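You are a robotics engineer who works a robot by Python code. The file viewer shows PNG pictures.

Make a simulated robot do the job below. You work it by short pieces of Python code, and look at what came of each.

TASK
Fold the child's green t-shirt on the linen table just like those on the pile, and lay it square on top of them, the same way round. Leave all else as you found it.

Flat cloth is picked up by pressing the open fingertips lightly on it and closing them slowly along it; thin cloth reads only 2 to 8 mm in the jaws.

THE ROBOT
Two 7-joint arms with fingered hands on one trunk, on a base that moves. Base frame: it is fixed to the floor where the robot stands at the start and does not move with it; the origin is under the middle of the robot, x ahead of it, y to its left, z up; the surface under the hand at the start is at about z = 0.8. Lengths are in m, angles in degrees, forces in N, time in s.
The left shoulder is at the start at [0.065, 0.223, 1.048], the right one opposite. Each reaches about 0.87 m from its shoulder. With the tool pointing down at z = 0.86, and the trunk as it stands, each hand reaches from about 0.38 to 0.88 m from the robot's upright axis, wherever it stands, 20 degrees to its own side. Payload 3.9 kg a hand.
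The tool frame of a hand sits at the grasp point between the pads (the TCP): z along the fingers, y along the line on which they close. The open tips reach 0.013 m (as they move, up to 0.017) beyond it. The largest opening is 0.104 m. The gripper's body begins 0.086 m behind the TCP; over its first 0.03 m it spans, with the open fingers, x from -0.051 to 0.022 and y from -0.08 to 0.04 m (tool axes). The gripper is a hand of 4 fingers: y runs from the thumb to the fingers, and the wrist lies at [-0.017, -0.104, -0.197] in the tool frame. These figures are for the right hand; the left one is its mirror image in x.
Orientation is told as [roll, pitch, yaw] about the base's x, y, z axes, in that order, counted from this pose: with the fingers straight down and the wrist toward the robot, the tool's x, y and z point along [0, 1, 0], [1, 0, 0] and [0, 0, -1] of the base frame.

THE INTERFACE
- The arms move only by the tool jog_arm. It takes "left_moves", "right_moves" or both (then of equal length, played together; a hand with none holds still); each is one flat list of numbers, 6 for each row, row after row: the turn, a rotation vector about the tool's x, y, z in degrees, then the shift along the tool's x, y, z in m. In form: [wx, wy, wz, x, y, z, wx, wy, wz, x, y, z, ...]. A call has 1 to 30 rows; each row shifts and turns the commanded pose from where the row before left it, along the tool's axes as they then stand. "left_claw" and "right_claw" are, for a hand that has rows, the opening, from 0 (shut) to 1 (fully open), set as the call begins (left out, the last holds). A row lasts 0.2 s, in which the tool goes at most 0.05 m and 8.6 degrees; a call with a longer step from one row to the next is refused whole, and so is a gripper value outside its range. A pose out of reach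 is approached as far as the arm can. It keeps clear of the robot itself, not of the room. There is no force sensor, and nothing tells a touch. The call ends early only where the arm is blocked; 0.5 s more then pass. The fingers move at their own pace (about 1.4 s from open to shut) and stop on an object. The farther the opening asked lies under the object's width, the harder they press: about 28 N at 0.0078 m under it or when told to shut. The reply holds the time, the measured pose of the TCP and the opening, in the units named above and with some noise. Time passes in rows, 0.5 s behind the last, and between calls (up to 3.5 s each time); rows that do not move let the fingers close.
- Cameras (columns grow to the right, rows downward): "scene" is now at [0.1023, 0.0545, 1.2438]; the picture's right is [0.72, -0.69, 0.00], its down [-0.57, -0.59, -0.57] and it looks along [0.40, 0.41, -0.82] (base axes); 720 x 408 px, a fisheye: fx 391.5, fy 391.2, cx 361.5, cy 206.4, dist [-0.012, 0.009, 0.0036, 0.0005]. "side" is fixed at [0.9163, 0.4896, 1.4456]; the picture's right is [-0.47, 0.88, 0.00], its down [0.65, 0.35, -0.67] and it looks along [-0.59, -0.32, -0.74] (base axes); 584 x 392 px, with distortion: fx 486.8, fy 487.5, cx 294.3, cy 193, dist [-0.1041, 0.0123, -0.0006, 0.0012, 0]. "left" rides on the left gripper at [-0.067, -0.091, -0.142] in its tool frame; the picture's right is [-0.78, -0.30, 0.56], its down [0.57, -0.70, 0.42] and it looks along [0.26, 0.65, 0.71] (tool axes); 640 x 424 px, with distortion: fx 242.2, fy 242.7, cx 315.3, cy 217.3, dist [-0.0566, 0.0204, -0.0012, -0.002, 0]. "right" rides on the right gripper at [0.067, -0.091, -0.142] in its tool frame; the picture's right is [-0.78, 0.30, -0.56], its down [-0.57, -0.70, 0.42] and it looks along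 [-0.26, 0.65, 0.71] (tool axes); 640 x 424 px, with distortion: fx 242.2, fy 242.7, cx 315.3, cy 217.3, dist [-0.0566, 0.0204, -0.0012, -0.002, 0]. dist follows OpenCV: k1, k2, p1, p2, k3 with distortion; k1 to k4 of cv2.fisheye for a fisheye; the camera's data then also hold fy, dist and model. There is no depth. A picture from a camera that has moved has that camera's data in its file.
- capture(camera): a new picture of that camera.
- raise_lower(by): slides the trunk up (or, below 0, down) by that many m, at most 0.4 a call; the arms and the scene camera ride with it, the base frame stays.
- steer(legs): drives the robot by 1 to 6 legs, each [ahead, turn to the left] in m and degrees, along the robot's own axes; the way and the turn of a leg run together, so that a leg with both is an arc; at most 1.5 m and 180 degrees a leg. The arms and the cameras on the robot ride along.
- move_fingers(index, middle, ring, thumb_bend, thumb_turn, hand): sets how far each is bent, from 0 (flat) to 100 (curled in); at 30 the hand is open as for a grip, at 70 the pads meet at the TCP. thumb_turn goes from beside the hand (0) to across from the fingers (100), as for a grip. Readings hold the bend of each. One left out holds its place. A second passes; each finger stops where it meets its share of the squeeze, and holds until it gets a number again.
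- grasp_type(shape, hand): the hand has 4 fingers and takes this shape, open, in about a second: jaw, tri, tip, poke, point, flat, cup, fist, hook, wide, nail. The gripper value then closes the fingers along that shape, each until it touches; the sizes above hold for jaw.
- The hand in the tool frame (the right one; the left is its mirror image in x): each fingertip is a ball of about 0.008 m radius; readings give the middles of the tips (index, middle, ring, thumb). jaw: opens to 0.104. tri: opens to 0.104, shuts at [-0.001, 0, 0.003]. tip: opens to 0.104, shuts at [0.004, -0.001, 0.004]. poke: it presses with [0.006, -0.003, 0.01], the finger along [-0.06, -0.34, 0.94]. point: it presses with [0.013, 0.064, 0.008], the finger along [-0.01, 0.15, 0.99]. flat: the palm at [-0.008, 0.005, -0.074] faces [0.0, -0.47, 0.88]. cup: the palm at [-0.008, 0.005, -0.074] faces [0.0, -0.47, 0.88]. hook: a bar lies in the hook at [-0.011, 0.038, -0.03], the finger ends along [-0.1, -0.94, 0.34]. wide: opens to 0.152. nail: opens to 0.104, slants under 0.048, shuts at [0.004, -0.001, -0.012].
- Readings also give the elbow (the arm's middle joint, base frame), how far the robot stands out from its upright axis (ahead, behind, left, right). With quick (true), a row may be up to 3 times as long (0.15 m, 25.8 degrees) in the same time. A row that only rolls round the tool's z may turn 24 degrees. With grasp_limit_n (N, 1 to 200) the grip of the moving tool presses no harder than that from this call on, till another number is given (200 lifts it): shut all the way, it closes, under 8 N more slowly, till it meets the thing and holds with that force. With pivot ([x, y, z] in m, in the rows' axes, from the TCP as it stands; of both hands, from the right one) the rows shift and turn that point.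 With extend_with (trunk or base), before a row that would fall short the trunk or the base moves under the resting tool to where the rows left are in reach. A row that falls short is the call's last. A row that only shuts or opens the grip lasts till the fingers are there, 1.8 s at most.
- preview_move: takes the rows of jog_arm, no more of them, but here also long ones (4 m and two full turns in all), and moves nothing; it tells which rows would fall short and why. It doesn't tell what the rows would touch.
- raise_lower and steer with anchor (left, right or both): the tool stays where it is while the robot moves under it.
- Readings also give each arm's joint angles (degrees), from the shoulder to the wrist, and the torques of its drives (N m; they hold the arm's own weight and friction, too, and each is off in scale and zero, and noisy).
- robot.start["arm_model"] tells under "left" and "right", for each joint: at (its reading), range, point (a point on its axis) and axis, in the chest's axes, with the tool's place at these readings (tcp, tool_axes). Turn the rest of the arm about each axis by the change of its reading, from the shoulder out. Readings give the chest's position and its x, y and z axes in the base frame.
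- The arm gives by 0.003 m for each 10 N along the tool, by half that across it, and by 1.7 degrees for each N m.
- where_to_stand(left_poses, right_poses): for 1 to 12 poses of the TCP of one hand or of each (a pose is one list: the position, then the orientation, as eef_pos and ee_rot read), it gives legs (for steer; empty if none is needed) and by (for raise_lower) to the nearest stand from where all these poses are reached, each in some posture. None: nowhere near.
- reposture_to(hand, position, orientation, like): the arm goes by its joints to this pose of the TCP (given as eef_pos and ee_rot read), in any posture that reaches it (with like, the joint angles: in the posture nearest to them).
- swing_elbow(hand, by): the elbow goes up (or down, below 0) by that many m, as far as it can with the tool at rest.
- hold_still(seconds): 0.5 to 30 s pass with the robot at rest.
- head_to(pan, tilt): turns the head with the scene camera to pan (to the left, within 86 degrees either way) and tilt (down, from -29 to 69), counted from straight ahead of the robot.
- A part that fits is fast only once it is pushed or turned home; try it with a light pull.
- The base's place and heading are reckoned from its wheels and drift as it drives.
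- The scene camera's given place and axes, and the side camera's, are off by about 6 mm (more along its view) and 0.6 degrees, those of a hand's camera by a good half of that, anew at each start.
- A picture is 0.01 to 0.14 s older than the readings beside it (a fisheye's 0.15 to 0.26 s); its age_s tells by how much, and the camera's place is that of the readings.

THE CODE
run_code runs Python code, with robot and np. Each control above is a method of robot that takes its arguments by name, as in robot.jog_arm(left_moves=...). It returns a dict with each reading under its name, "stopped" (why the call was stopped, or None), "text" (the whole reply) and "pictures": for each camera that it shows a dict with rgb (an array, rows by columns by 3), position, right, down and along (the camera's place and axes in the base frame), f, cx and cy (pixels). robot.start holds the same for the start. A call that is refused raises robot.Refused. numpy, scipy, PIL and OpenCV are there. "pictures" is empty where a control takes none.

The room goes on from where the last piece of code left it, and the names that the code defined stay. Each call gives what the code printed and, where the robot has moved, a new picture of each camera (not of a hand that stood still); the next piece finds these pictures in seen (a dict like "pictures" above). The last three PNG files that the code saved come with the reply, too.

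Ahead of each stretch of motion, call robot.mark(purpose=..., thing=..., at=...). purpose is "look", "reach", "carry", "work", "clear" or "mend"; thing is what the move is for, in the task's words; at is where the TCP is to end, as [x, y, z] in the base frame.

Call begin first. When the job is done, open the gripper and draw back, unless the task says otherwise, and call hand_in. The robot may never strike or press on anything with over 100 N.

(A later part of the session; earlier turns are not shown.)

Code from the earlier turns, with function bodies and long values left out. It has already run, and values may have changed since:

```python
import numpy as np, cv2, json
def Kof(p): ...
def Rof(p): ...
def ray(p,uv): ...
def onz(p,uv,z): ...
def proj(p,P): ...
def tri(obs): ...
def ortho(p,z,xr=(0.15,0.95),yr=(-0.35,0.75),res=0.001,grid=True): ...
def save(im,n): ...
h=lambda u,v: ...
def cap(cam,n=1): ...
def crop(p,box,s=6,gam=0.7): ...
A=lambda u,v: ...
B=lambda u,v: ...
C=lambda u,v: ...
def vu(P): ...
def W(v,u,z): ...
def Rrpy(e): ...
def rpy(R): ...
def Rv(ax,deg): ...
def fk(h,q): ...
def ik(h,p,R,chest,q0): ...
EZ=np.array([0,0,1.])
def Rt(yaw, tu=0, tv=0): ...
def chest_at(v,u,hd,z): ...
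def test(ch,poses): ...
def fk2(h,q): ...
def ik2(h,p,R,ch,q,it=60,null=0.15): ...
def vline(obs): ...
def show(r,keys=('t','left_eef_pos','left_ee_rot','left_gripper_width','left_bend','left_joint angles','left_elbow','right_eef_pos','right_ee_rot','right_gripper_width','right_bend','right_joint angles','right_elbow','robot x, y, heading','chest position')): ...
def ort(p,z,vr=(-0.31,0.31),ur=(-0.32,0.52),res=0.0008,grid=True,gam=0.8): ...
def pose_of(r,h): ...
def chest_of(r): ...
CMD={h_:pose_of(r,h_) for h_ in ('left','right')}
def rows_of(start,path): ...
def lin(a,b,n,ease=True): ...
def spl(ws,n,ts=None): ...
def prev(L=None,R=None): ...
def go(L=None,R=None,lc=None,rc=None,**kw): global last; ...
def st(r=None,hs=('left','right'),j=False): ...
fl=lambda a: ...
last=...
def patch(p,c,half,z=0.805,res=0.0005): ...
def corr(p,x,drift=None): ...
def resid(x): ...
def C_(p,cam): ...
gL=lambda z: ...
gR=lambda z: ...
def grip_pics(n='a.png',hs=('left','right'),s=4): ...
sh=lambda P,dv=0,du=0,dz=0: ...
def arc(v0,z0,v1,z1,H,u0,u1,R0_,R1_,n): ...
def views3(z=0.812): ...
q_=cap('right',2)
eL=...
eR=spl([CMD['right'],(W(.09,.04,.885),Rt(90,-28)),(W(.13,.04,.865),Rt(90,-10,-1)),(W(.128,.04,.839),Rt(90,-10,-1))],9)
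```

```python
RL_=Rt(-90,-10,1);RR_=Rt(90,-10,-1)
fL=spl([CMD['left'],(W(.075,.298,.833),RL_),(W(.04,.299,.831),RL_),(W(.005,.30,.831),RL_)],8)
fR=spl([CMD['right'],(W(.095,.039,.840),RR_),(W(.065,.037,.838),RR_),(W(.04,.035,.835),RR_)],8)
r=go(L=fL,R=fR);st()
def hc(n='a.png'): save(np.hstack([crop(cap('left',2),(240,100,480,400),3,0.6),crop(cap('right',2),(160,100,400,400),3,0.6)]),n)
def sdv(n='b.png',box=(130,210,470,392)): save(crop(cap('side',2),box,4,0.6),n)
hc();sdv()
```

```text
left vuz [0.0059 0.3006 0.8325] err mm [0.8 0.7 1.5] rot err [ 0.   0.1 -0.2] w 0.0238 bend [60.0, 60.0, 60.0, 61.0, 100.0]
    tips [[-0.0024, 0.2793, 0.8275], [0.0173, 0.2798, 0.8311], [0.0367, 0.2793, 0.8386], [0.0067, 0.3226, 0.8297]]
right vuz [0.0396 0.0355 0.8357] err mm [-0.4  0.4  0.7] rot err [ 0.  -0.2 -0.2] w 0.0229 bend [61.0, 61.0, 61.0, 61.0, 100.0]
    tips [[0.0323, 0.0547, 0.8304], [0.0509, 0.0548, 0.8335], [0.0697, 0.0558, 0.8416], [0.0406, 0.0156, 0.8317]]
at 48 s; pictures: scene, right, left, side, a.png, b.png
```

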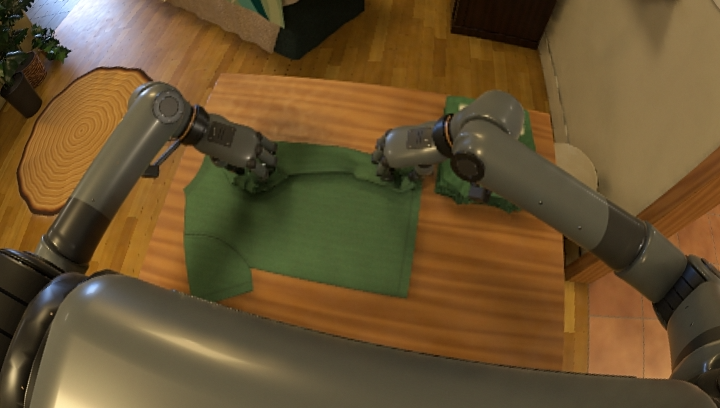

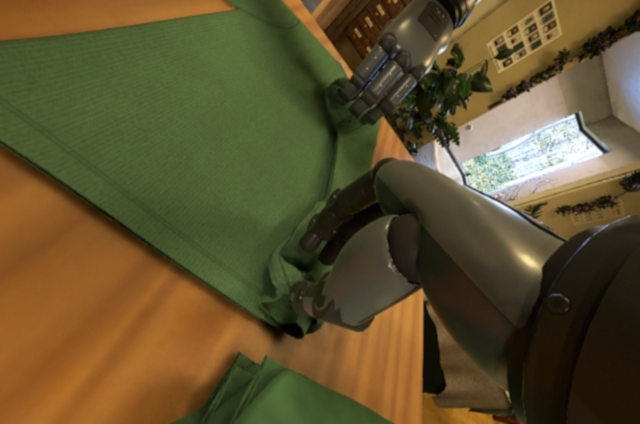

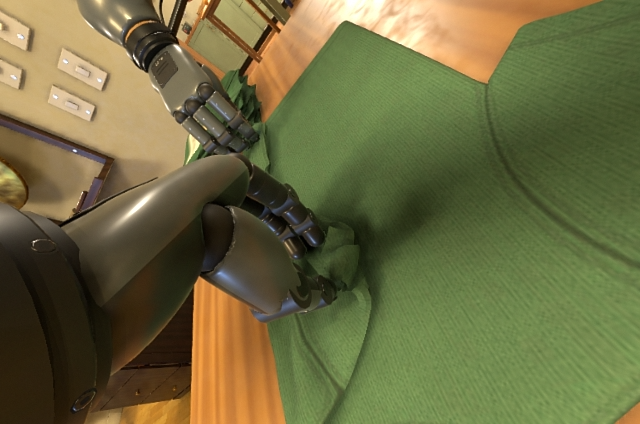

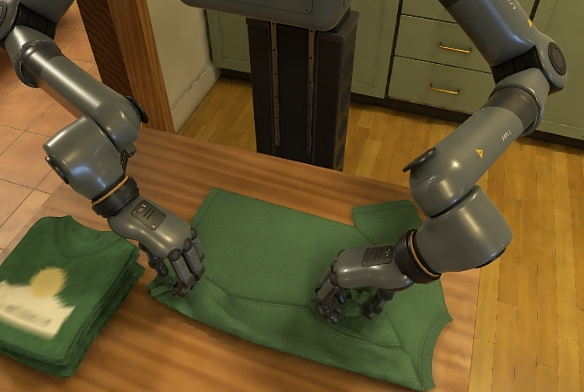

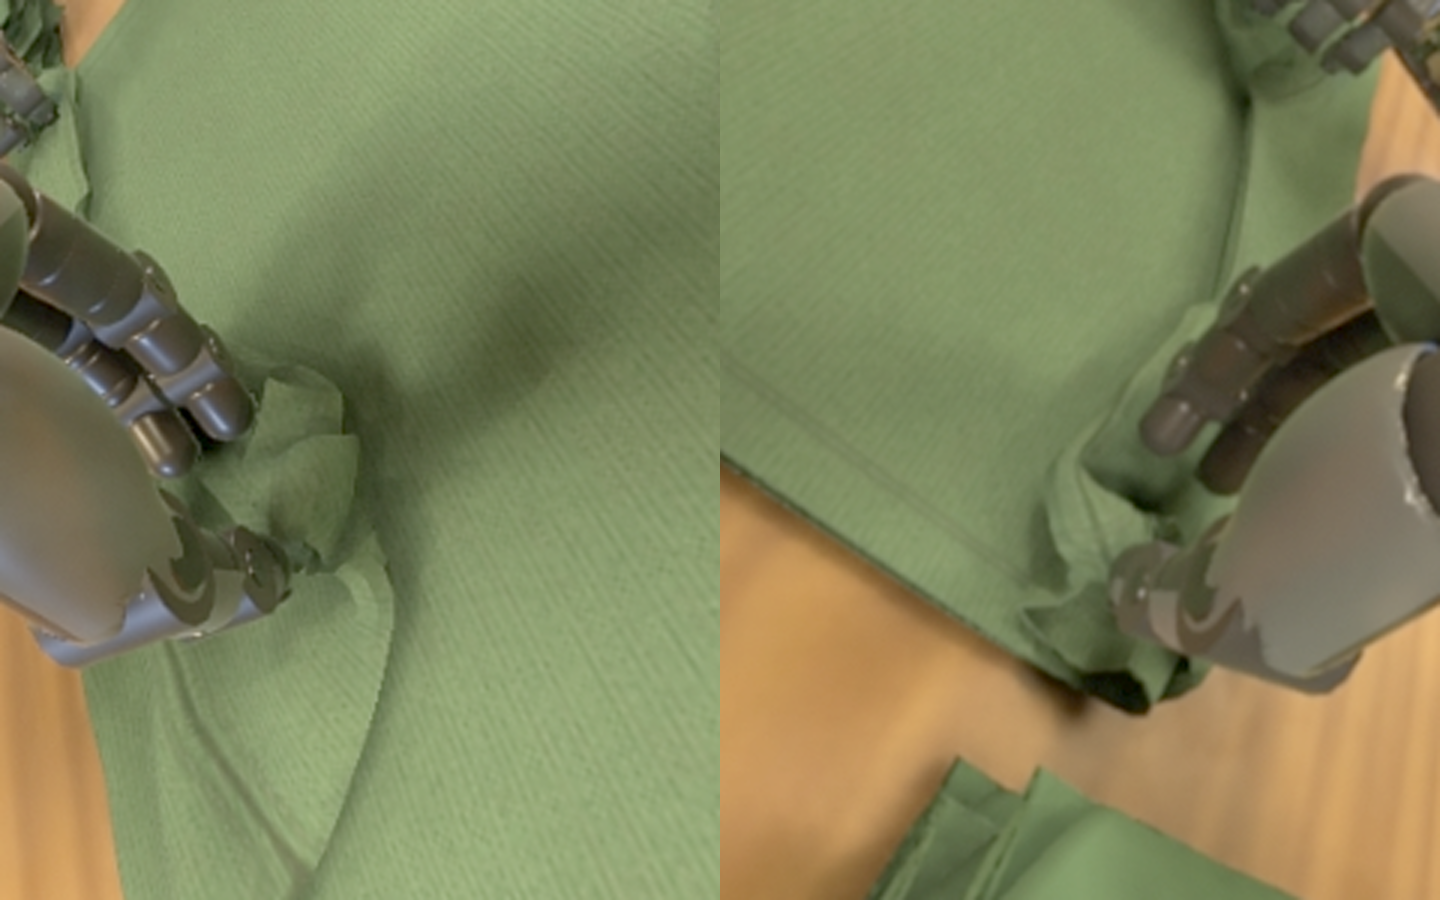

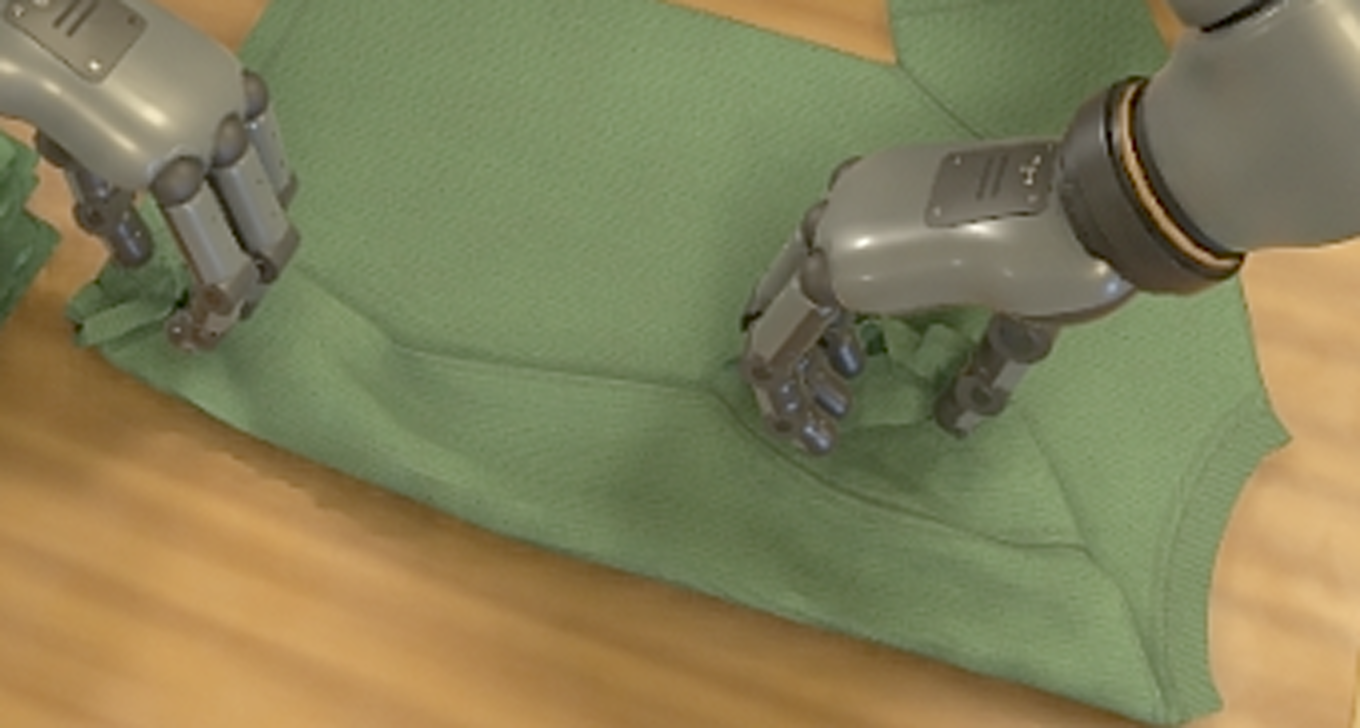

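```python
fL=spl([CMD['left'],(W(-.04,.303,.829),RL_),(W(-.085,.308,.828),RL_),(W(-.11,.31,.85),RL_)],8,ts=[0,.35,.75,1])
fR=spl([CMD['right'],(W(.01,.03,.830),RR_),(W(-.02,.026,.828),RR_),(W(-.045,.026,.855),RR_)],8,ts=[0,.35,.75,1])
r=go(L=fL,R=fR);st()
hc();sdv();views3();
```

```text
left vuz [-0.1116  0.3109  0.8511] err mm [-1.7  0.6  1.1] rot err [ 0.   0.2 -0.2] w 0.0238 bend [60.0, 60.0, 60.0, 61.0, 100.0]
    tips [[-0.1199, 0.2896, 0.8461], [-0.1001, 0.2901, 0.8498], [-0.0809, 0.2896, 0.8572], [-0.1108, 0.333, 0.8483]]
right vuz [-0.0442  0.0262  0.8561] err mm [0.7 0.3 1.1] rot err [ 0.1 -0.2 -0.1] w 0.0229 bend [61.0, 61.0, 61.0, 61.0, 100.0]
    tips [[-0.0515, 0.0454, 0.8508], [-0.0329, 0.0455, 0.8539], [-0.0141, 0.0464, 0.862], [-0.0432, 0.0062, 0.8521]]
at 50 s; pictures: scene, right, left, side, a.png, b.png, c.png
```

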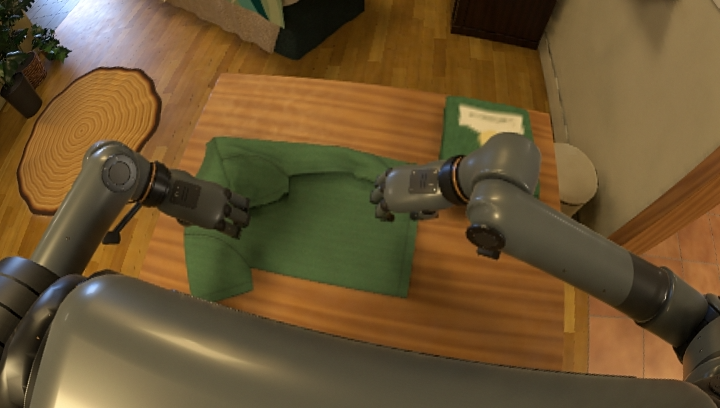

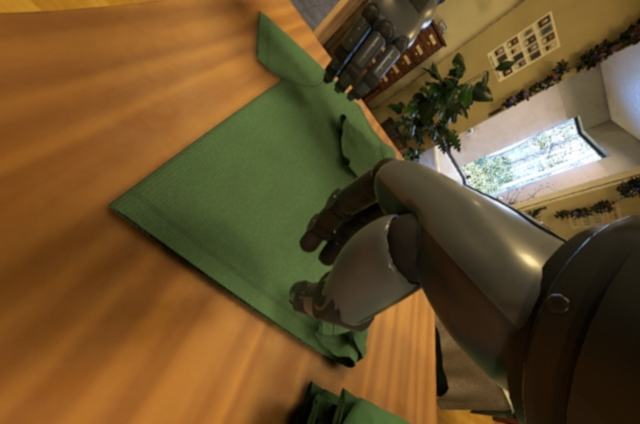

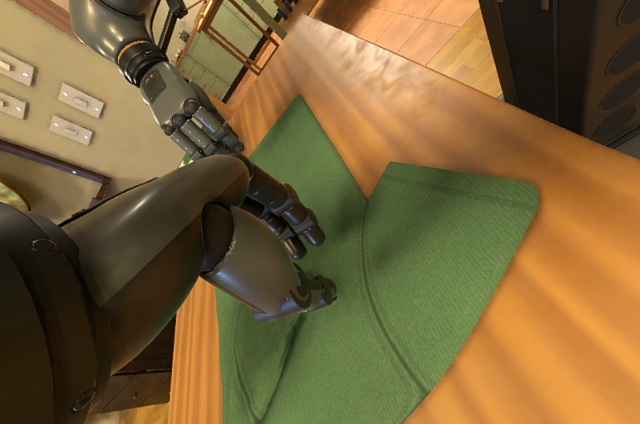

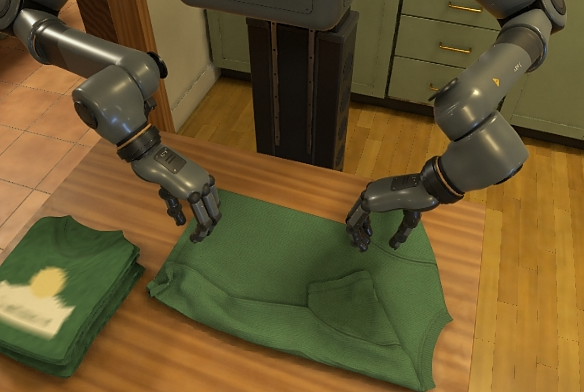

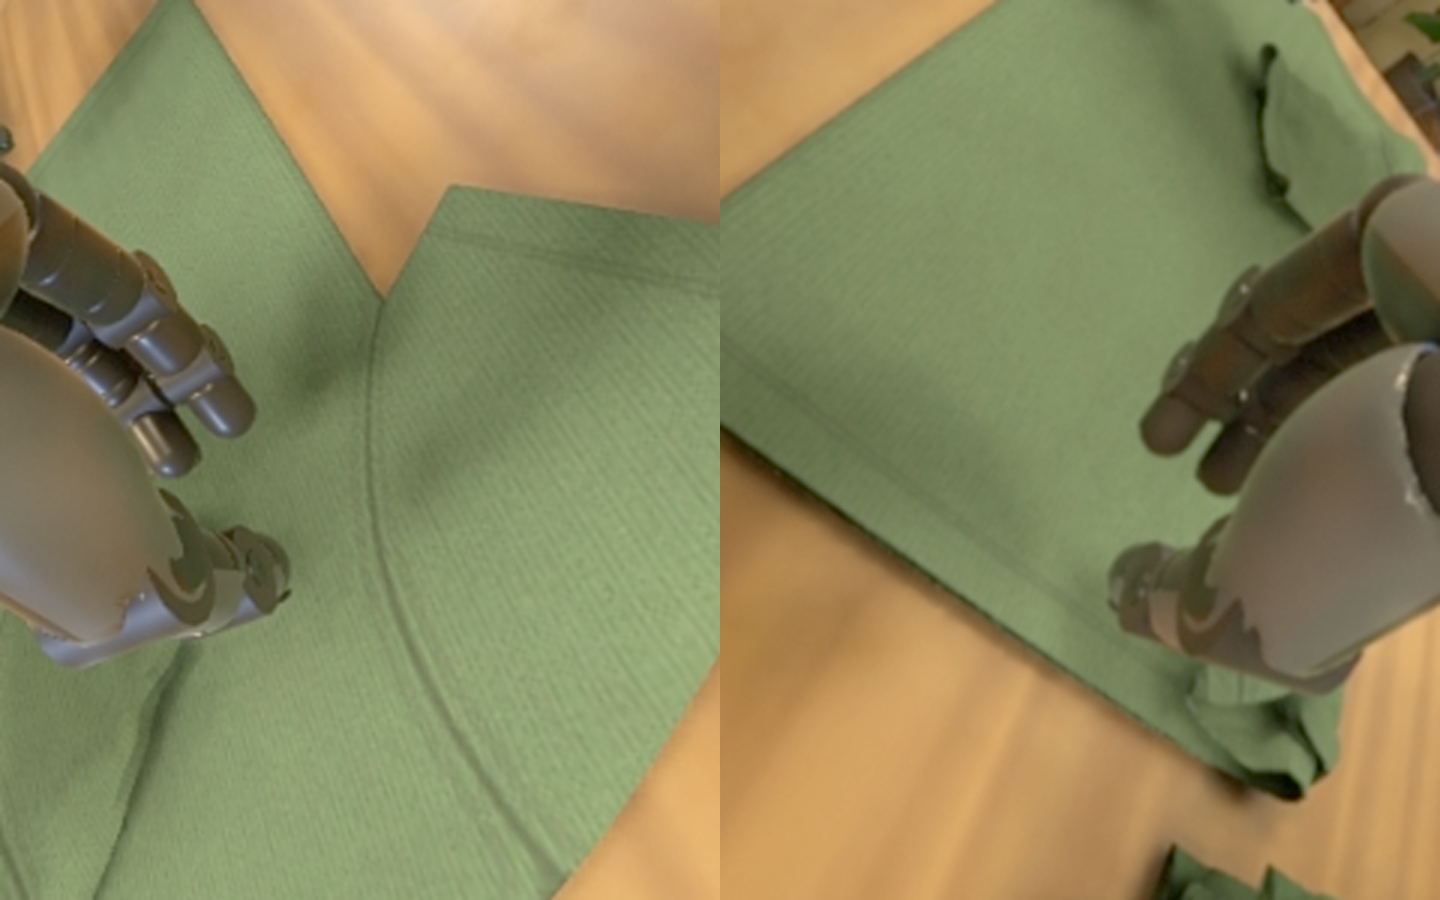

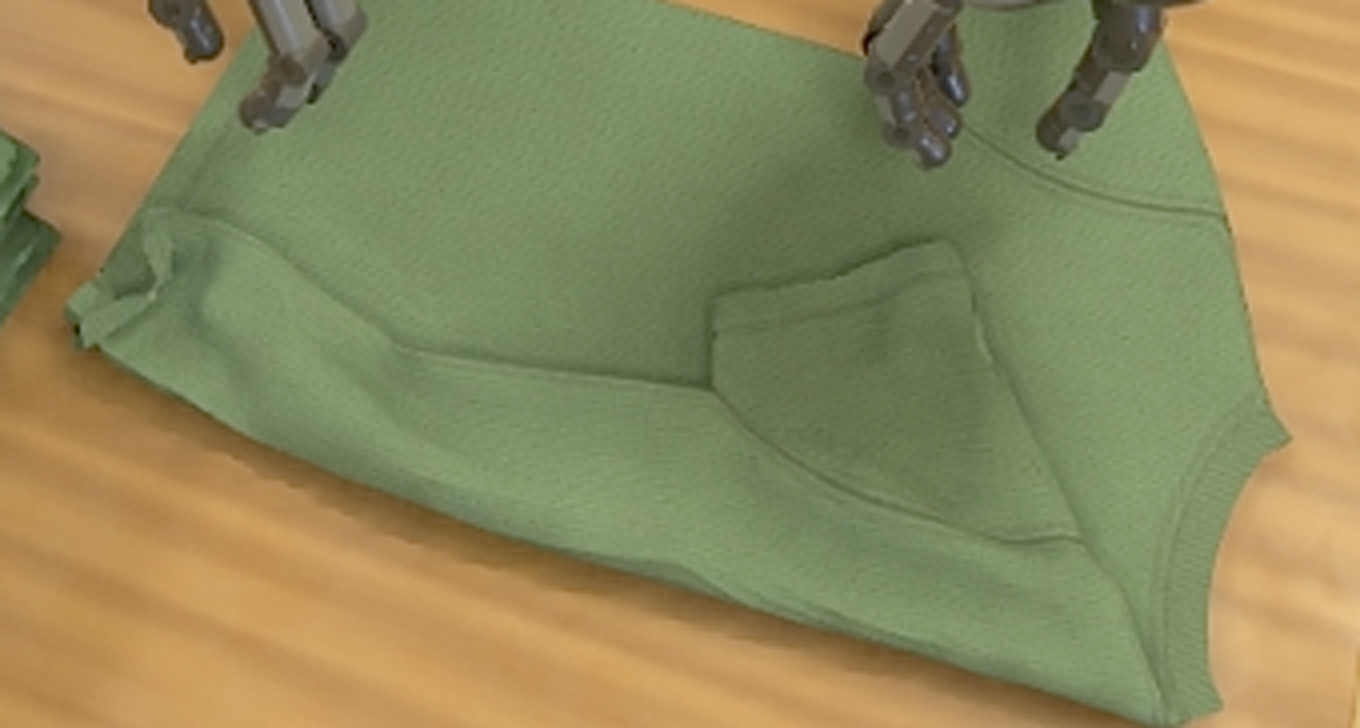

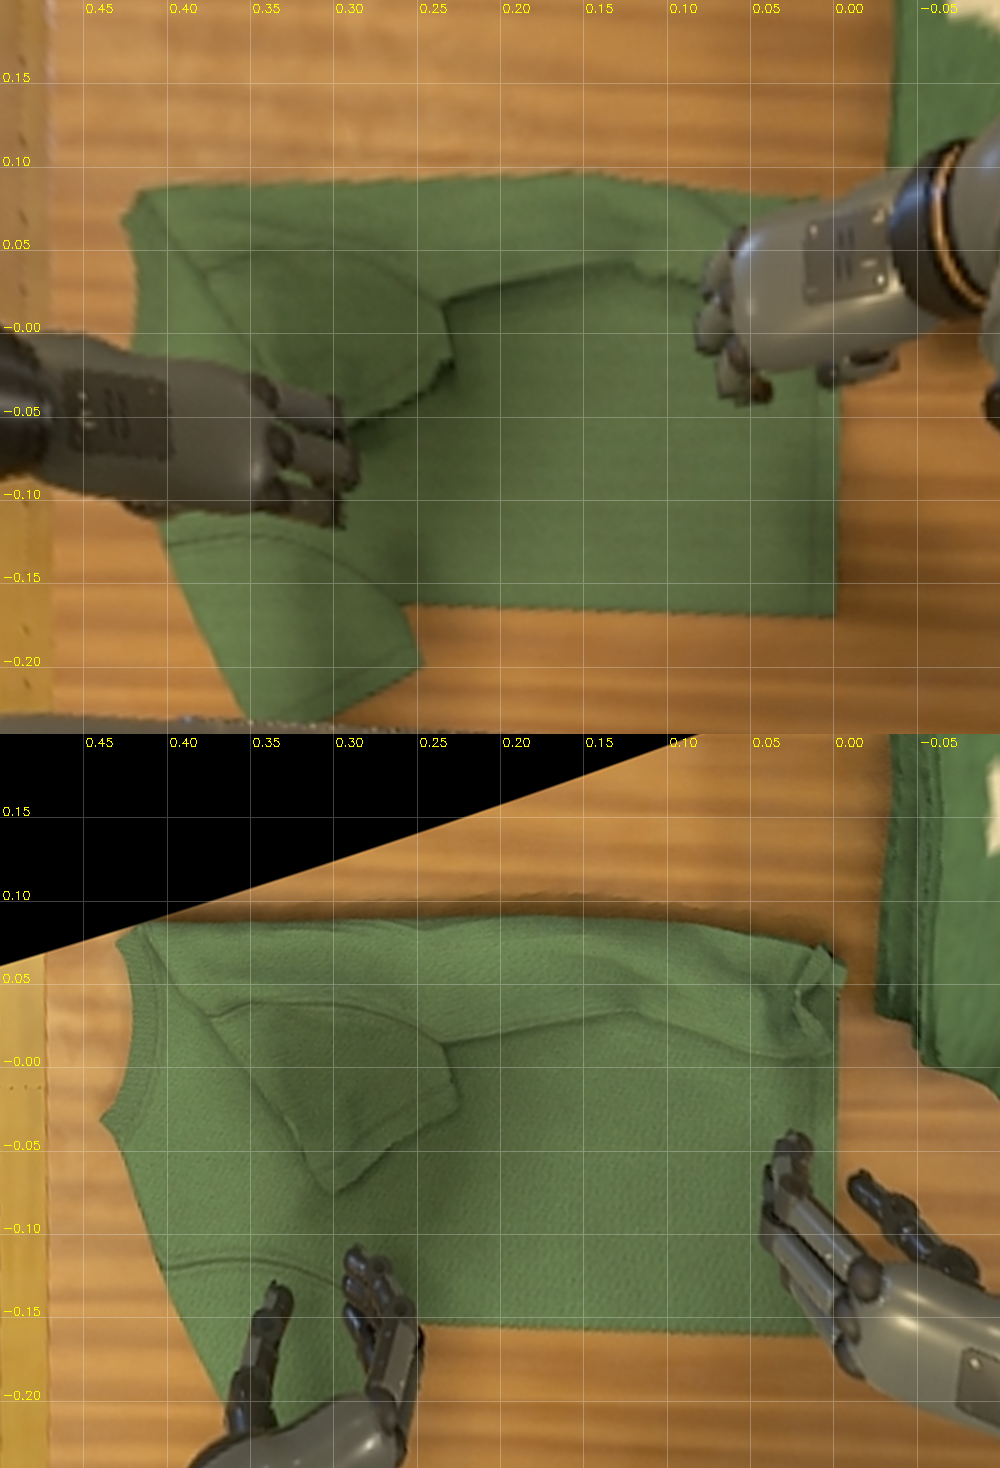

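```python
s_=C_(cap('scene',6),'scene');d_=C_(cap('side',6),'side')
save(np.hstack([ort(s_,.808,vr=(-.15,.13),ur=(.2,.48),res=.0004),ort(d_,.808,vr=(-.15,.13),ur=(.2,.48),res=.0004)]),'a.png')
save(crop(d_,(135,240,255,340),9,0.6),'b.png')
save(crop(cap('right',3),(290,290,400,390),9,0.55),'c.png')
```

```text
at 50 s; pictures: a.png, b.png, c.png
```

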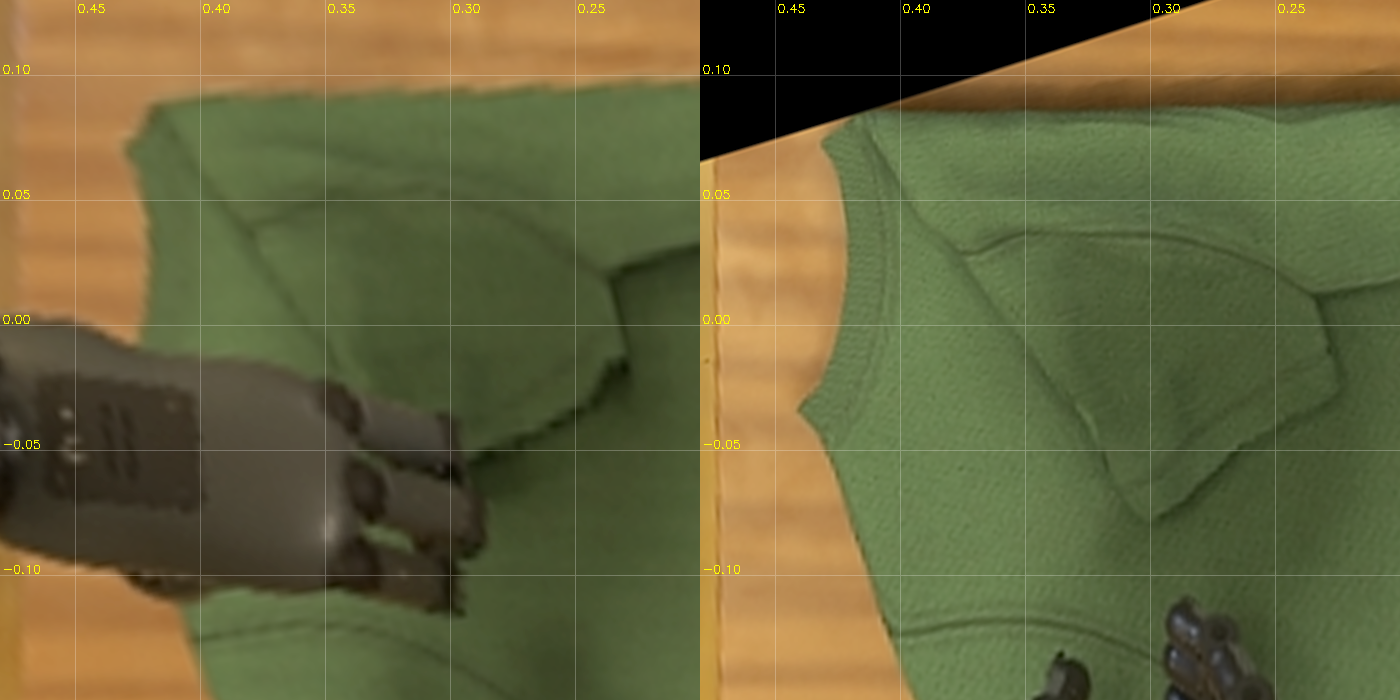

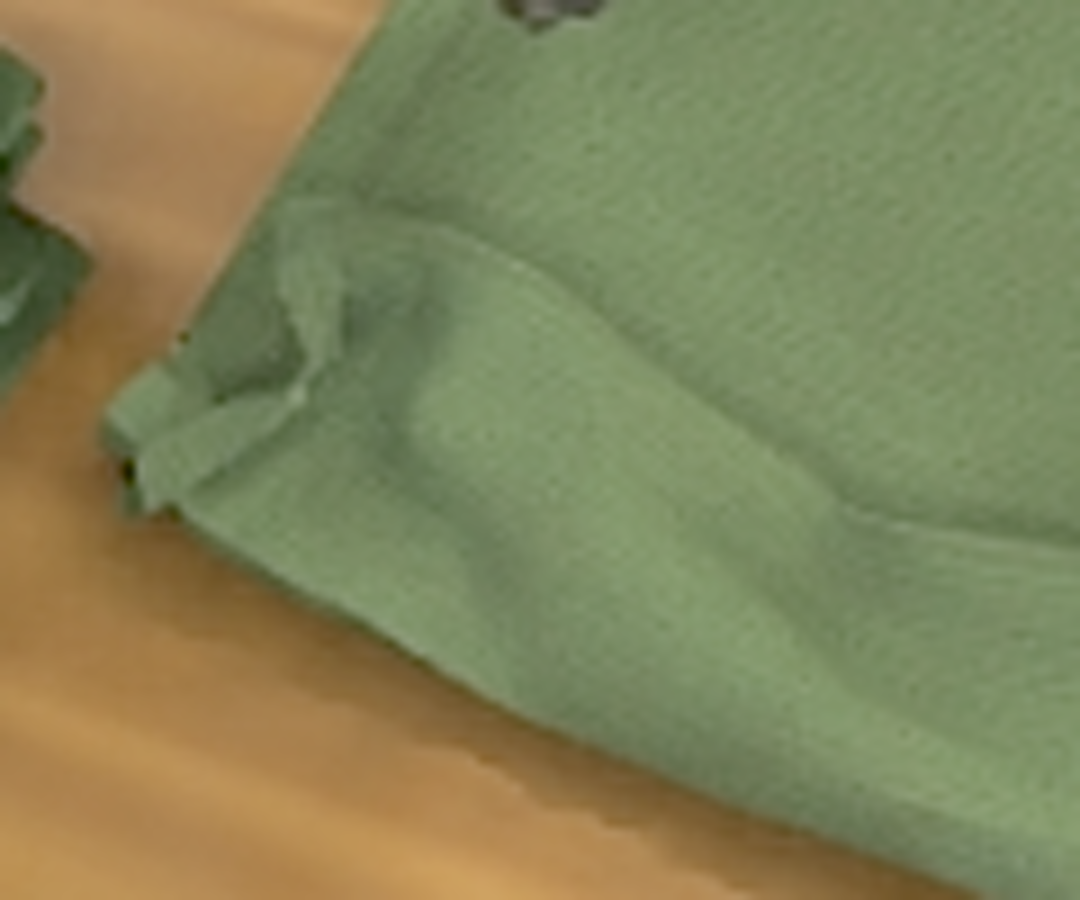

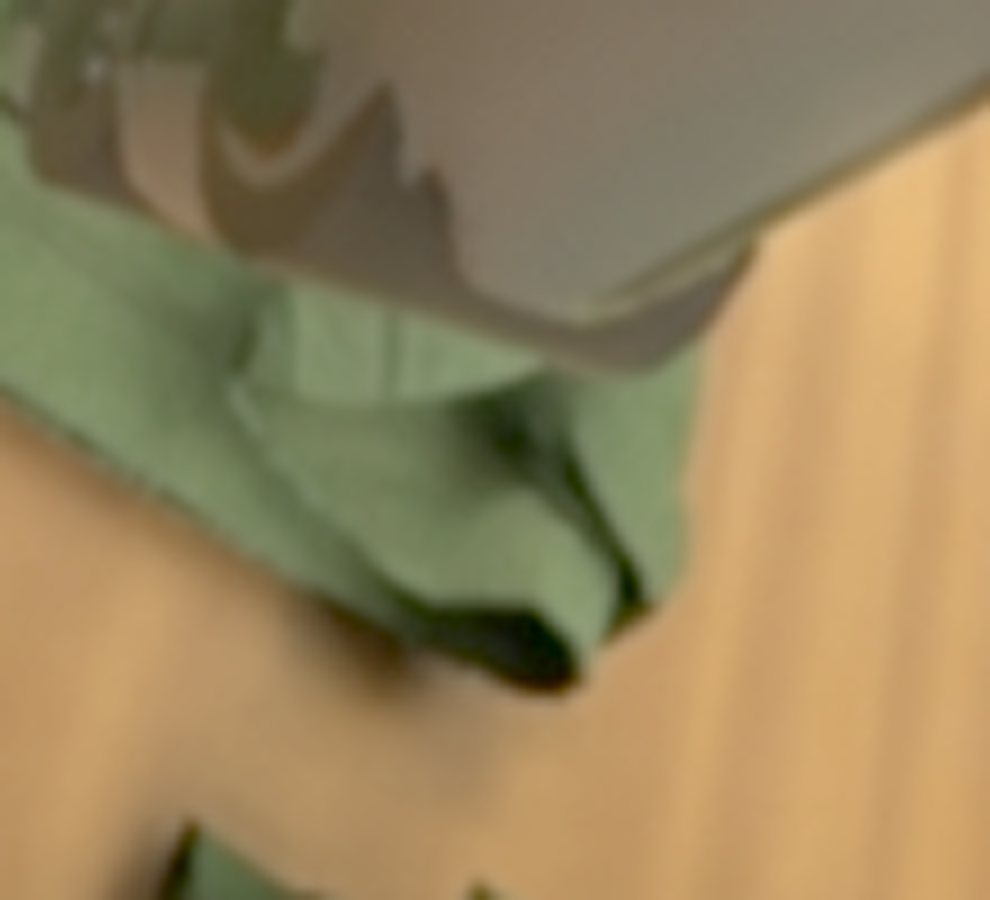

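```python
ch=chest_of(last);print(np.r_[vu(ch[0]),ch[0][2]],last['left_joint angles'],last['right_joint angles'])
NL=[(W(-.16,.315,.84),Rt(-90,-5)),(W(-.213,.318,.83),Rt(-90,0)),(W(-.213,.318,.812),Rt(-90,0)),(W(-.205,.305,.812),Rt(-90,0)),(W(-.17,.32,.875),Rt(-90,15)),(W(-.12,.33,.908),Rt(-90,30)),(W(-.07,.33,.905),Rt(-90,42)),(W(-.018,.33,.857),Rt(-90,48)),(W(-.10,.3,.84),Rt(-90,0)),(W(.1,.31,.835),Rt(-90,5))]
NR=[(W(-.155,.04,.83),Rt(90,0)),(W(-.155,.04,.812),Rt(90,0)),(W(-.12,.05,.85),Rt(90,20)),(W(-.09,.05,.86),Rt(90,42)),(W(-.065,.045,.848),Rt(90,55)),(W(-.125,.04,.84),Rt(90,0))]
for dz in [0,.04,.08]:
    c2=(ch[0]+dz*EZ,ch[1]);print('dz',dz)
    for h_,path in (('left',NL),('right',NR)):
        q=np.array(last[h_+'_joint angles'])
        for p,R in path:
            q,e,el=ik2(h_,p,R,c2,q,it=40,null=0.08);print('  ',h_,q.round(0),round(e,4),el[2].round(2))
```

```text
[-0.42665872  0.03961641  1.2272    ] [-38.3, 46.0, 11.8, 138.7, 80.7, -74.3, -77.1] [25.9, 48.3, -60.3, 130.4, 49.0, -55.3, -22.1]
dz 0
   left [-45.  44.  13. 141.  79. -77. -77.] 0.0 1.08
   left [-64.  77.  16. 142.  97. -48. -79.] 0.0038 1.23
   left [-58.  67.  10. 141.  89. -55. -78.] 0.0 1.18
   left [-53.  62.   7. 141.  84. -59. -75.] 0.0 1.16
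   left [-39.  70.  13. 136. 104. -76. -62.] 0.0 1.16
   left [-10.  79.  -5. 120. 119. -87. -54.] 0.0 1.17
   left [ 16.  73. -28. 101. 124. -97. -49.] 0.0 1.14
   left [  34.   61.  -46.   76.  123. -102.  -55.] 0.0 1.12
   left [ -5. 101. -30. 133. 117. -36. -74.] 0.0 1.27
   left [ 29.  63. -37.  89. 105. -73. -71.] 0.0 1.12
   right [ 16.  47. -67. 138.  41. -60. -15.] 0.0 1.03
   right [ 15.  46. -67. 135.  40. -58. -17.] 0.0 1.02
   right [ 29.  41. -58. 124.  76. -68. -17.] 0.0 1.04
   right [ 37.  34. -55. 101. 102. -78. -21.] 0.0 1.04
   right [ 42.  26. -55.  80. 113. -87. -26.] 0.0 1.05
   right [ 26.  50. -69. 135.  48. -56. -12.] 0.0 1.05
dz 0.04
   left [-43.  44.   7. 136.  76. -73. -81.] 0.0 1.12
   left [-50.  42.   7. 138.  75. -75. -83.] 0.0 1.13
   left [-49.  41.   5. 135.  73. -75. -84.] 0.0 1.12
   left [-47.  41.   3. 135.  72. -74. -82.] 0.0 1.11
   left [-33.  56.   6. 132.  91. -85. -63.] 0.0 1.13
   left [-10.  69.  -7. 117. 110. -90. -54.] 0.0 1.16
   left [ 15.  68. -30.  97. 118. -97. -52.] 0.0 1.16
   left [  34.   56.  -47.   69.  119. -102.  -59.] 0.0 1.14
   left [ -6.  92. -34. 129. 107. -38. -72.] 0.0 1.26
   left [ 29.  59. -39.  83. 103. -71. -74.] 0.0 1.14
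   right [ 15.  46. -69. 132.  39. -55. -17.] 0.0 1.06
   right [ 14.  45. -70. 129.  39. -53. -19.] 0.0 1.05
   right [ 28.  40. -62. 119.  74. -64. -21.] 0.0 1.07
   right [ 37.  32. -58.  96. 101. -76. -26.] 0.0 1.08
   right [ 42.  23. -58.  72. 111. -86. -32.] 0.0 1.08
   right [ 25.  48. -72. 130.  46. -52. -15.] 0.0 1.08
dz 0.08
   left [-41.  44.   1. 130.  74. -69. -84.] 0.0 1.15
   left [-47.  44.   1. 131.  74. -69. -85.] 0.0 1.17
   left [-46.  44.  -1. 128.  73. -68. -86.] 0.0 1.16
   left [-44.  45.  -4. 129.  72. -67. -83.] 0.0 1.16
   left [-31.  56.  -1. 127.  88. -81. -67.] 0.0 1.16
   left [ -8.  66. -13. 112. 105. -89. -57.] 0.0 1.18
   left [ 16.  63. -33.  91. 114. -96. -56.] 0.0 1.18
   left [  35.   50.  -49.   59.  115. -101.  -65.] 0.0 1.16
   left [ -5.  84. -38. 123. 100. -39. -73.] 0.0 1.26
   left [ 29.  55. -41.  77. 102. -69. -79.] 0.0 1.17
   right [ 14.  44. -71. 125.  38. -51. -20.] 0.0 1.09
   right [ 13.  43. -72. 122.  38. -49. -22.] 0.0 1.09
   right [ 28.  39. -65. 113.  74. -60. -25.] 0.0 1.1
   right [ 37.  29. -61.  89. 100. -74. -31.] 0.0 1.11
   right [ 42.  18. -59.  62. 110. -86. -38.] 0.0 1.11
   right [ 23.  46. -74. 124.  44. -48. -18.] 0.0 1.11
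at 50 s; pictures: none, as the robot has not moved
```

```python
robot.mark(purpose='reach',thing="near hem corner and near sleeve of the green t-shirt",at=fl(W(-.155,.039,.812)))
z0=last['chest position'][2]
r=robot.raise_lower(by=0.05);dz=r['chest position'][2]-z0;print(dz)
for h_ in CMD: CMD[h_]=sh(CMD[h_],dz=dz)
r=robot.grasp_type(shape='tri',hand='right');r=robot.grasp_type(shape='tri',hand='left');last=r;st(j=True)
hL=(W(-.213,.318,.835),Rt(-90,0,1.0));hR=(W(-.155,.039,.835),Rt(90,0,-1.2))
Lp=spl([CMD['left'],(W(-.18,.316,.865),Rt(-90,-3,1)),hL],7);Rp=spl([CMD['right'],(W(-.125,.035,.875),Rt(90,-3,-1)),hR],7)
prev(L=Lp+[sh(hL,dz=-.023)],R=Rp+[sh(hR,dz=-.023)])
```

```text
0.05020000000000002
left vuz [-0.1122  0.3117  0.8998] err mm [-2.4  1.3 -0.4] rot err [ 0.   0.1 -0.2] w 0.0962 bend [31.0, 31.0, 92.0, 30.0, 98.0]
    tips [[-0.1235, 0.2533, 0.8963], [-0.1008, 0.2529, 0.8989], [-0.0912, 0.3195, 0.9526], [-0.1116, 0.3717, 0.8983]]
    q [-38.2, 45.8, 11.8, 138.5, 80.6, -74.6, -77.2] tq [0.56, 4.51, 4.87, 6.48, -0.16, 0.31, -0.05] elbow [0.0719, 0.4857, 1.1163] chest z 1.2774
right vuz [-0.0445  0.0264  0.9042] err mm [ 0.4  0.5 -1. ] rot err [ 0.  -0.1 -0.2] w 0.1033 bend [30.0, 30.0, 95.0, 29.0, 98.0]
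    tips [[-0.0565, 0.0857, 0.8998], [-0.0333, 0.0863, 0.9034], [-0.0242, 0.019, 0.9626], [-0.0441, -0.0335, 0.9018]]
    q [26.3, 48.5, -60.7, 130.4, 49.0, -55.0, -21.8] tq [10.39, 1.53, 5.38, 6.86, -0.65, 0.88, -0.03] elbow [0.4427, -0.3148, 1.1004] chest z 1.2774
left_moves 8 max turn 2.3 max step 0.024
right_moves 8 max turn 2.3 max step 0.027
every row is in reach
left fingertips at the last pose, as now bent (base frame): [[0.353, 0.325, 0.81], [0.376, 0.327, 0.809], [0.383, 0.397, 0.863], [0.345, 0.443, 0.81]]
right fingertips at the last pose, as now bent (base frame): [[0.438, 0.174, 0.81], [0.461, 0.179, 0.809], [0.491, 0.115, 0.865], [0.47, 0.059, 0.809]]
at 53 s; pictures: scene, right, left, side
```

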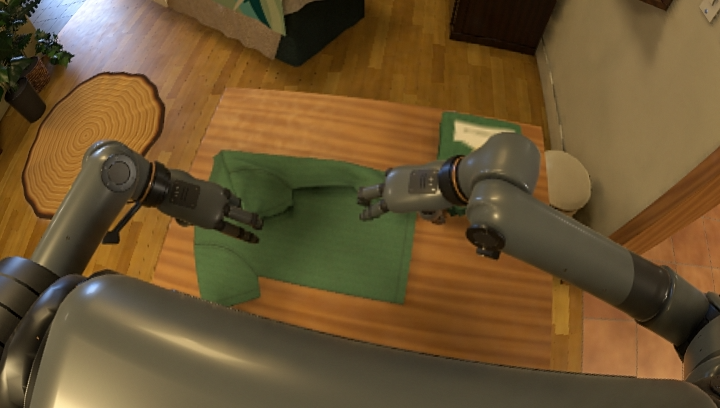

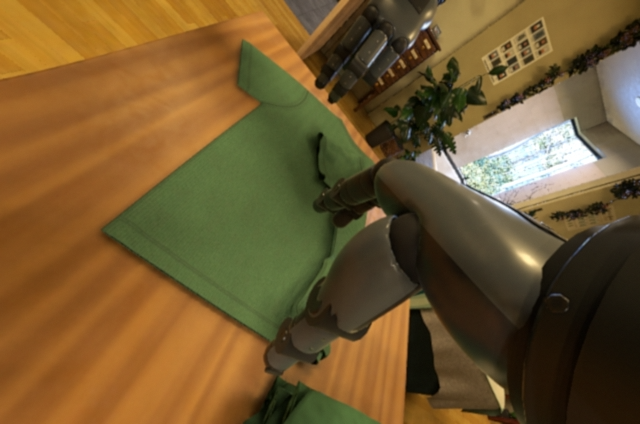

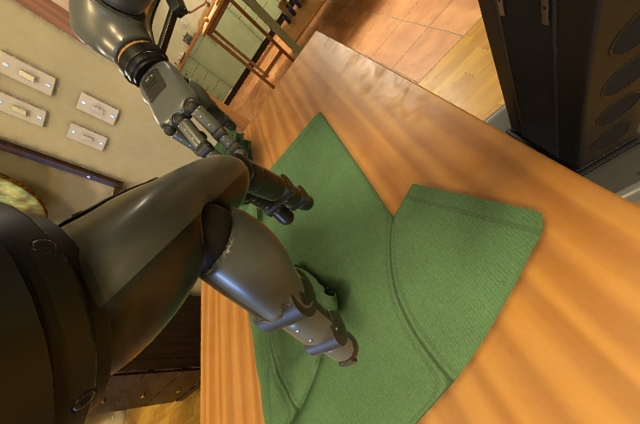

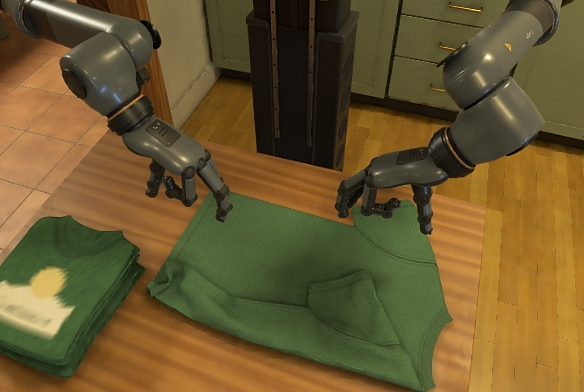

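```python
l_=C_(cap('left',2),'left');r_=C_(cap('right',2),'right')
print('L cam lower,upper,armpit',vu(onz(l_,[(412,184),(543,214),(393,219)],0.805)).round(4))
print('R cam hem corner',vu(onz(r_,[(103,230)],0.805)).round(4))
r=go(L=Lp,R=Rp,lc=0.42,rc=0.42);st(j=True)
l_=C_(cap('left',2),'left');r_=C_(cap('right',2),'right')
def mark_tips(im,hs,vr,ur,res):
    for h_ in hs:
        p,R=pose_of(last,h_);t=vu(np.array(last[h_+'_fingertips'])@R.T+p)
        for k in (0,1,3): cv2.circle(im,(int((ur[1]-t[k,1])/res),int((vr[1]-t[k,0])/res)),int(.008/res),(255,0,0),1)
    return im
a=mark_tips(ort(l_,.805,vr=(-.29,-.05),ur=(.2,.44),res=.0004),['left'],(-.29,-.05),(.2,.44),.0004)
b=mark_tips(ort(r_,.805,vr=(-.29,-.05),ur=(-.06,.18),res=.0004),['right'],(-.29,-.05),(-.06,.18),.0004)
save(np.hstack([a[:600],b[:600]]),'a.png')
```

```text
L cam lower,upper,armpit [[-0.1976  0.2448]
 [-0.2501  0.3409]
 [-0.1602  0.2628]]
R cam hem corner [[-0.1656 -0.0018]]
left vuz [-0.2147  0.3175  0.8361] err mm [-1.6 -0.7  1.1] rot err [-0.2  0.1 -0.1] w 0.044 bend [53.0, 54.0, 95.0, 53.0, 100.0]
    tips [[-0.2231, 0.288, 0.8325], [-0.2035, 0.2884, 0.8328], [-0.1846, 0.3258, 0.8902], [-0.2146, 0.3475, 0.8323]]
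    q [-50.8, 43.8, 7.3, 136.3, 77.8, -73.0, -83.9] tq [-3.1, 3.76, 4.14, 6.6, -0.02, 0.08, -0.01] elbow [0.0228, 0.457, 1.1472] chest z 1.2774
right vuz [-0.1553  0.0388  0.8339] err mm [-0.2 -0.3 -1.1] rot err [ 0.2 -0.2 -0.1] w 0.0425 bend [53.0, 54.0, 95.0, 53.0, 100.0]
    tips [[-0.1645, 0.0675, 0.8304], [-0.1446, 0.0679, 0.8307], [-0.1252, 0.0313, 0.888], [-0.1558, 0.0078, 0.8302]]
    q [15.3, 47.0, -70.1, 131.0, 39.6, -52.5, -18.0] tq [7.18, 1.4, 3.86, 8.52, -0.51, 0.94, -0.09] elbow [0.3875, -0.3196, 1.0696] chest z 1.2774
at 55 s; pictures: scene, right, left, side, a.png
```

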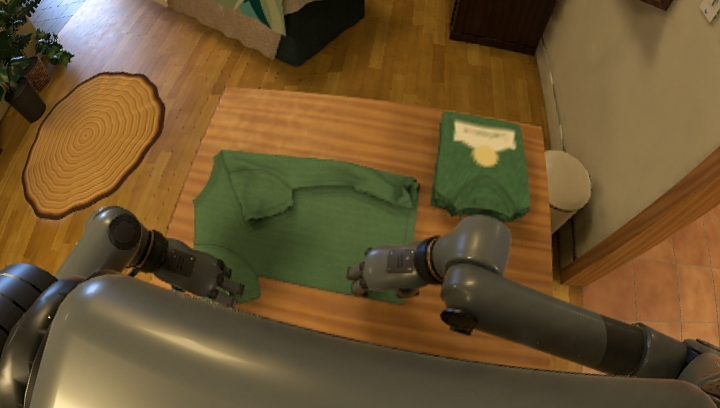

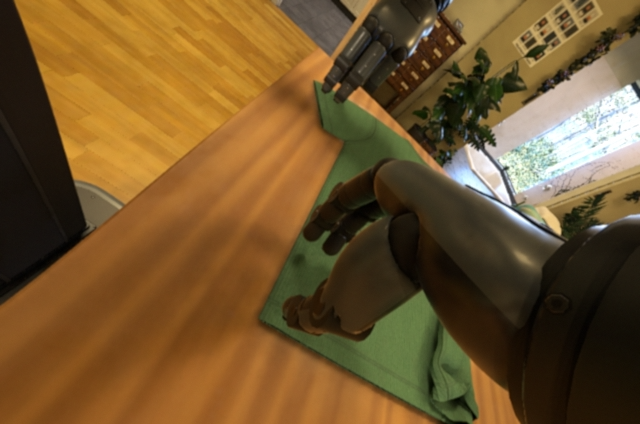

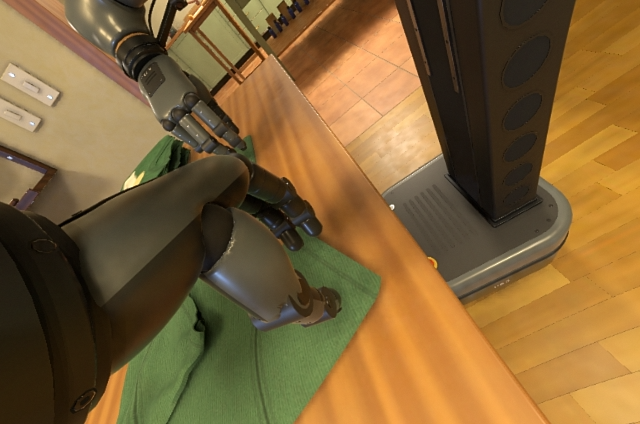

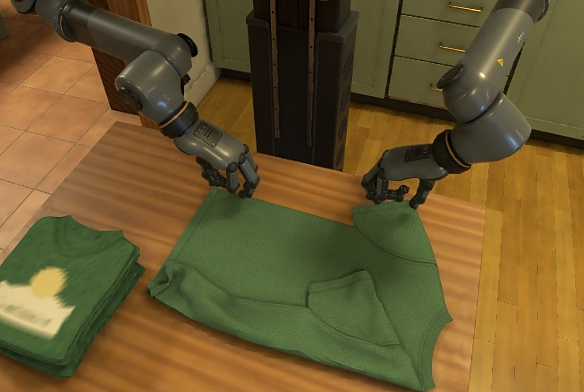

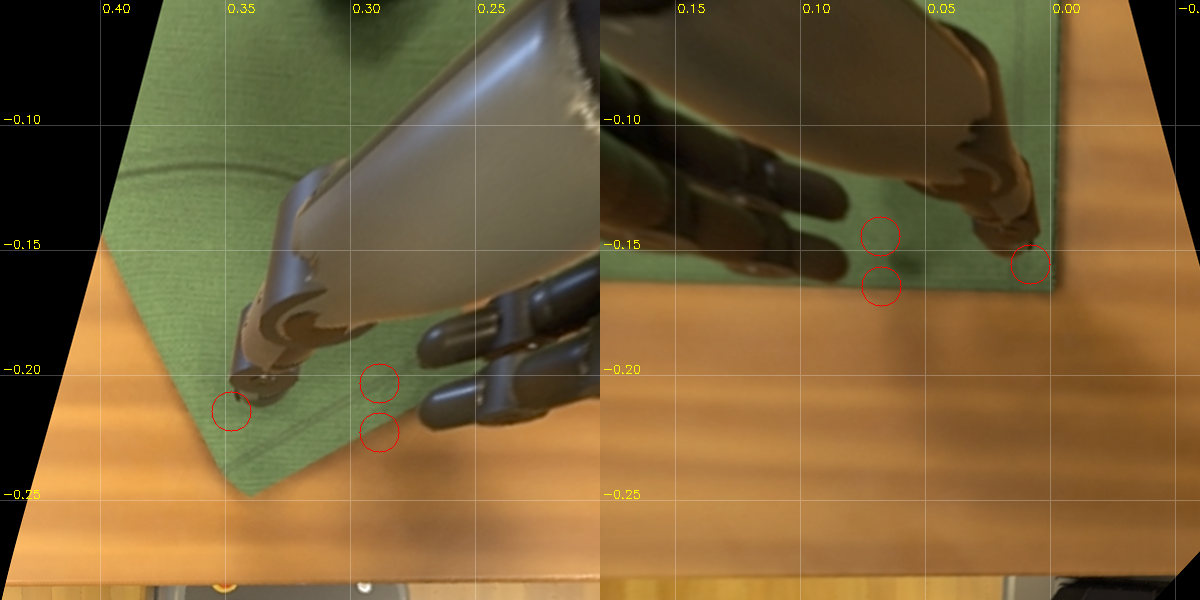

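```python
gL=(W(-.2115,.324,.811),Rt(-90,0,1.0));gR=(W(-.152,.039,.8115),Rt(90,0,-1.2))
r=go(L=lin(CMD['left'],gL,4),R=lin(CMD['right'],gR,4));st(j=True)
```

```text
left vuz [-0.2134  0.3258  0.815 ] err mm [-2.2  1.5  4. ] rot err [ 0.1  0.1 -0.1] w 0.0441 bend [53.0, 54.0, 95.0, 53.0, 100.0]
    tips [[-0.2218, 0.2964, 0.8112], [-0.2022, 0.2967, 0.8116], [-0.1834, 0.3338, 0.8691], [-0.2142, 0.3566, 0.8119]]
    q [-48.5, 43.7, 4.9, 132.0, 77.1, -71.7, -86.1] tq [-3.84, 4.04, 3.41, 4.75, -0.52, 0.15, -0.09] elbow [0.0292, 0.4628, 1.1399] chest z 1.2773
right vuz [-0.1526  0.0387  0.8143] err mm [-0.6 -0.4  2.8] rot err [ 0.2 -0.3 -0.1] w 0.0432 bend [53.0, 53.0, 95.0, 53.0, 100.0]
    tips [[-0.1619, 0.0675, 0.8108], [-0.142, 0.0678, 0.8112], [-0.1227, 0.0313, 0.8684], [-0.1532, 0.0078, 0.8106]]
    q [15.1, 45.8, -71.0, 127.3, 39.5, -50.3, -19.7] tq [7.03, 1.13, 2.13, 6.12, -0.34, 0.48, -0.07] elbow [0.3896, -0.3156, 1.0683] chest z 1.2773
at 56 s; pictures: scene, right, left, side
```

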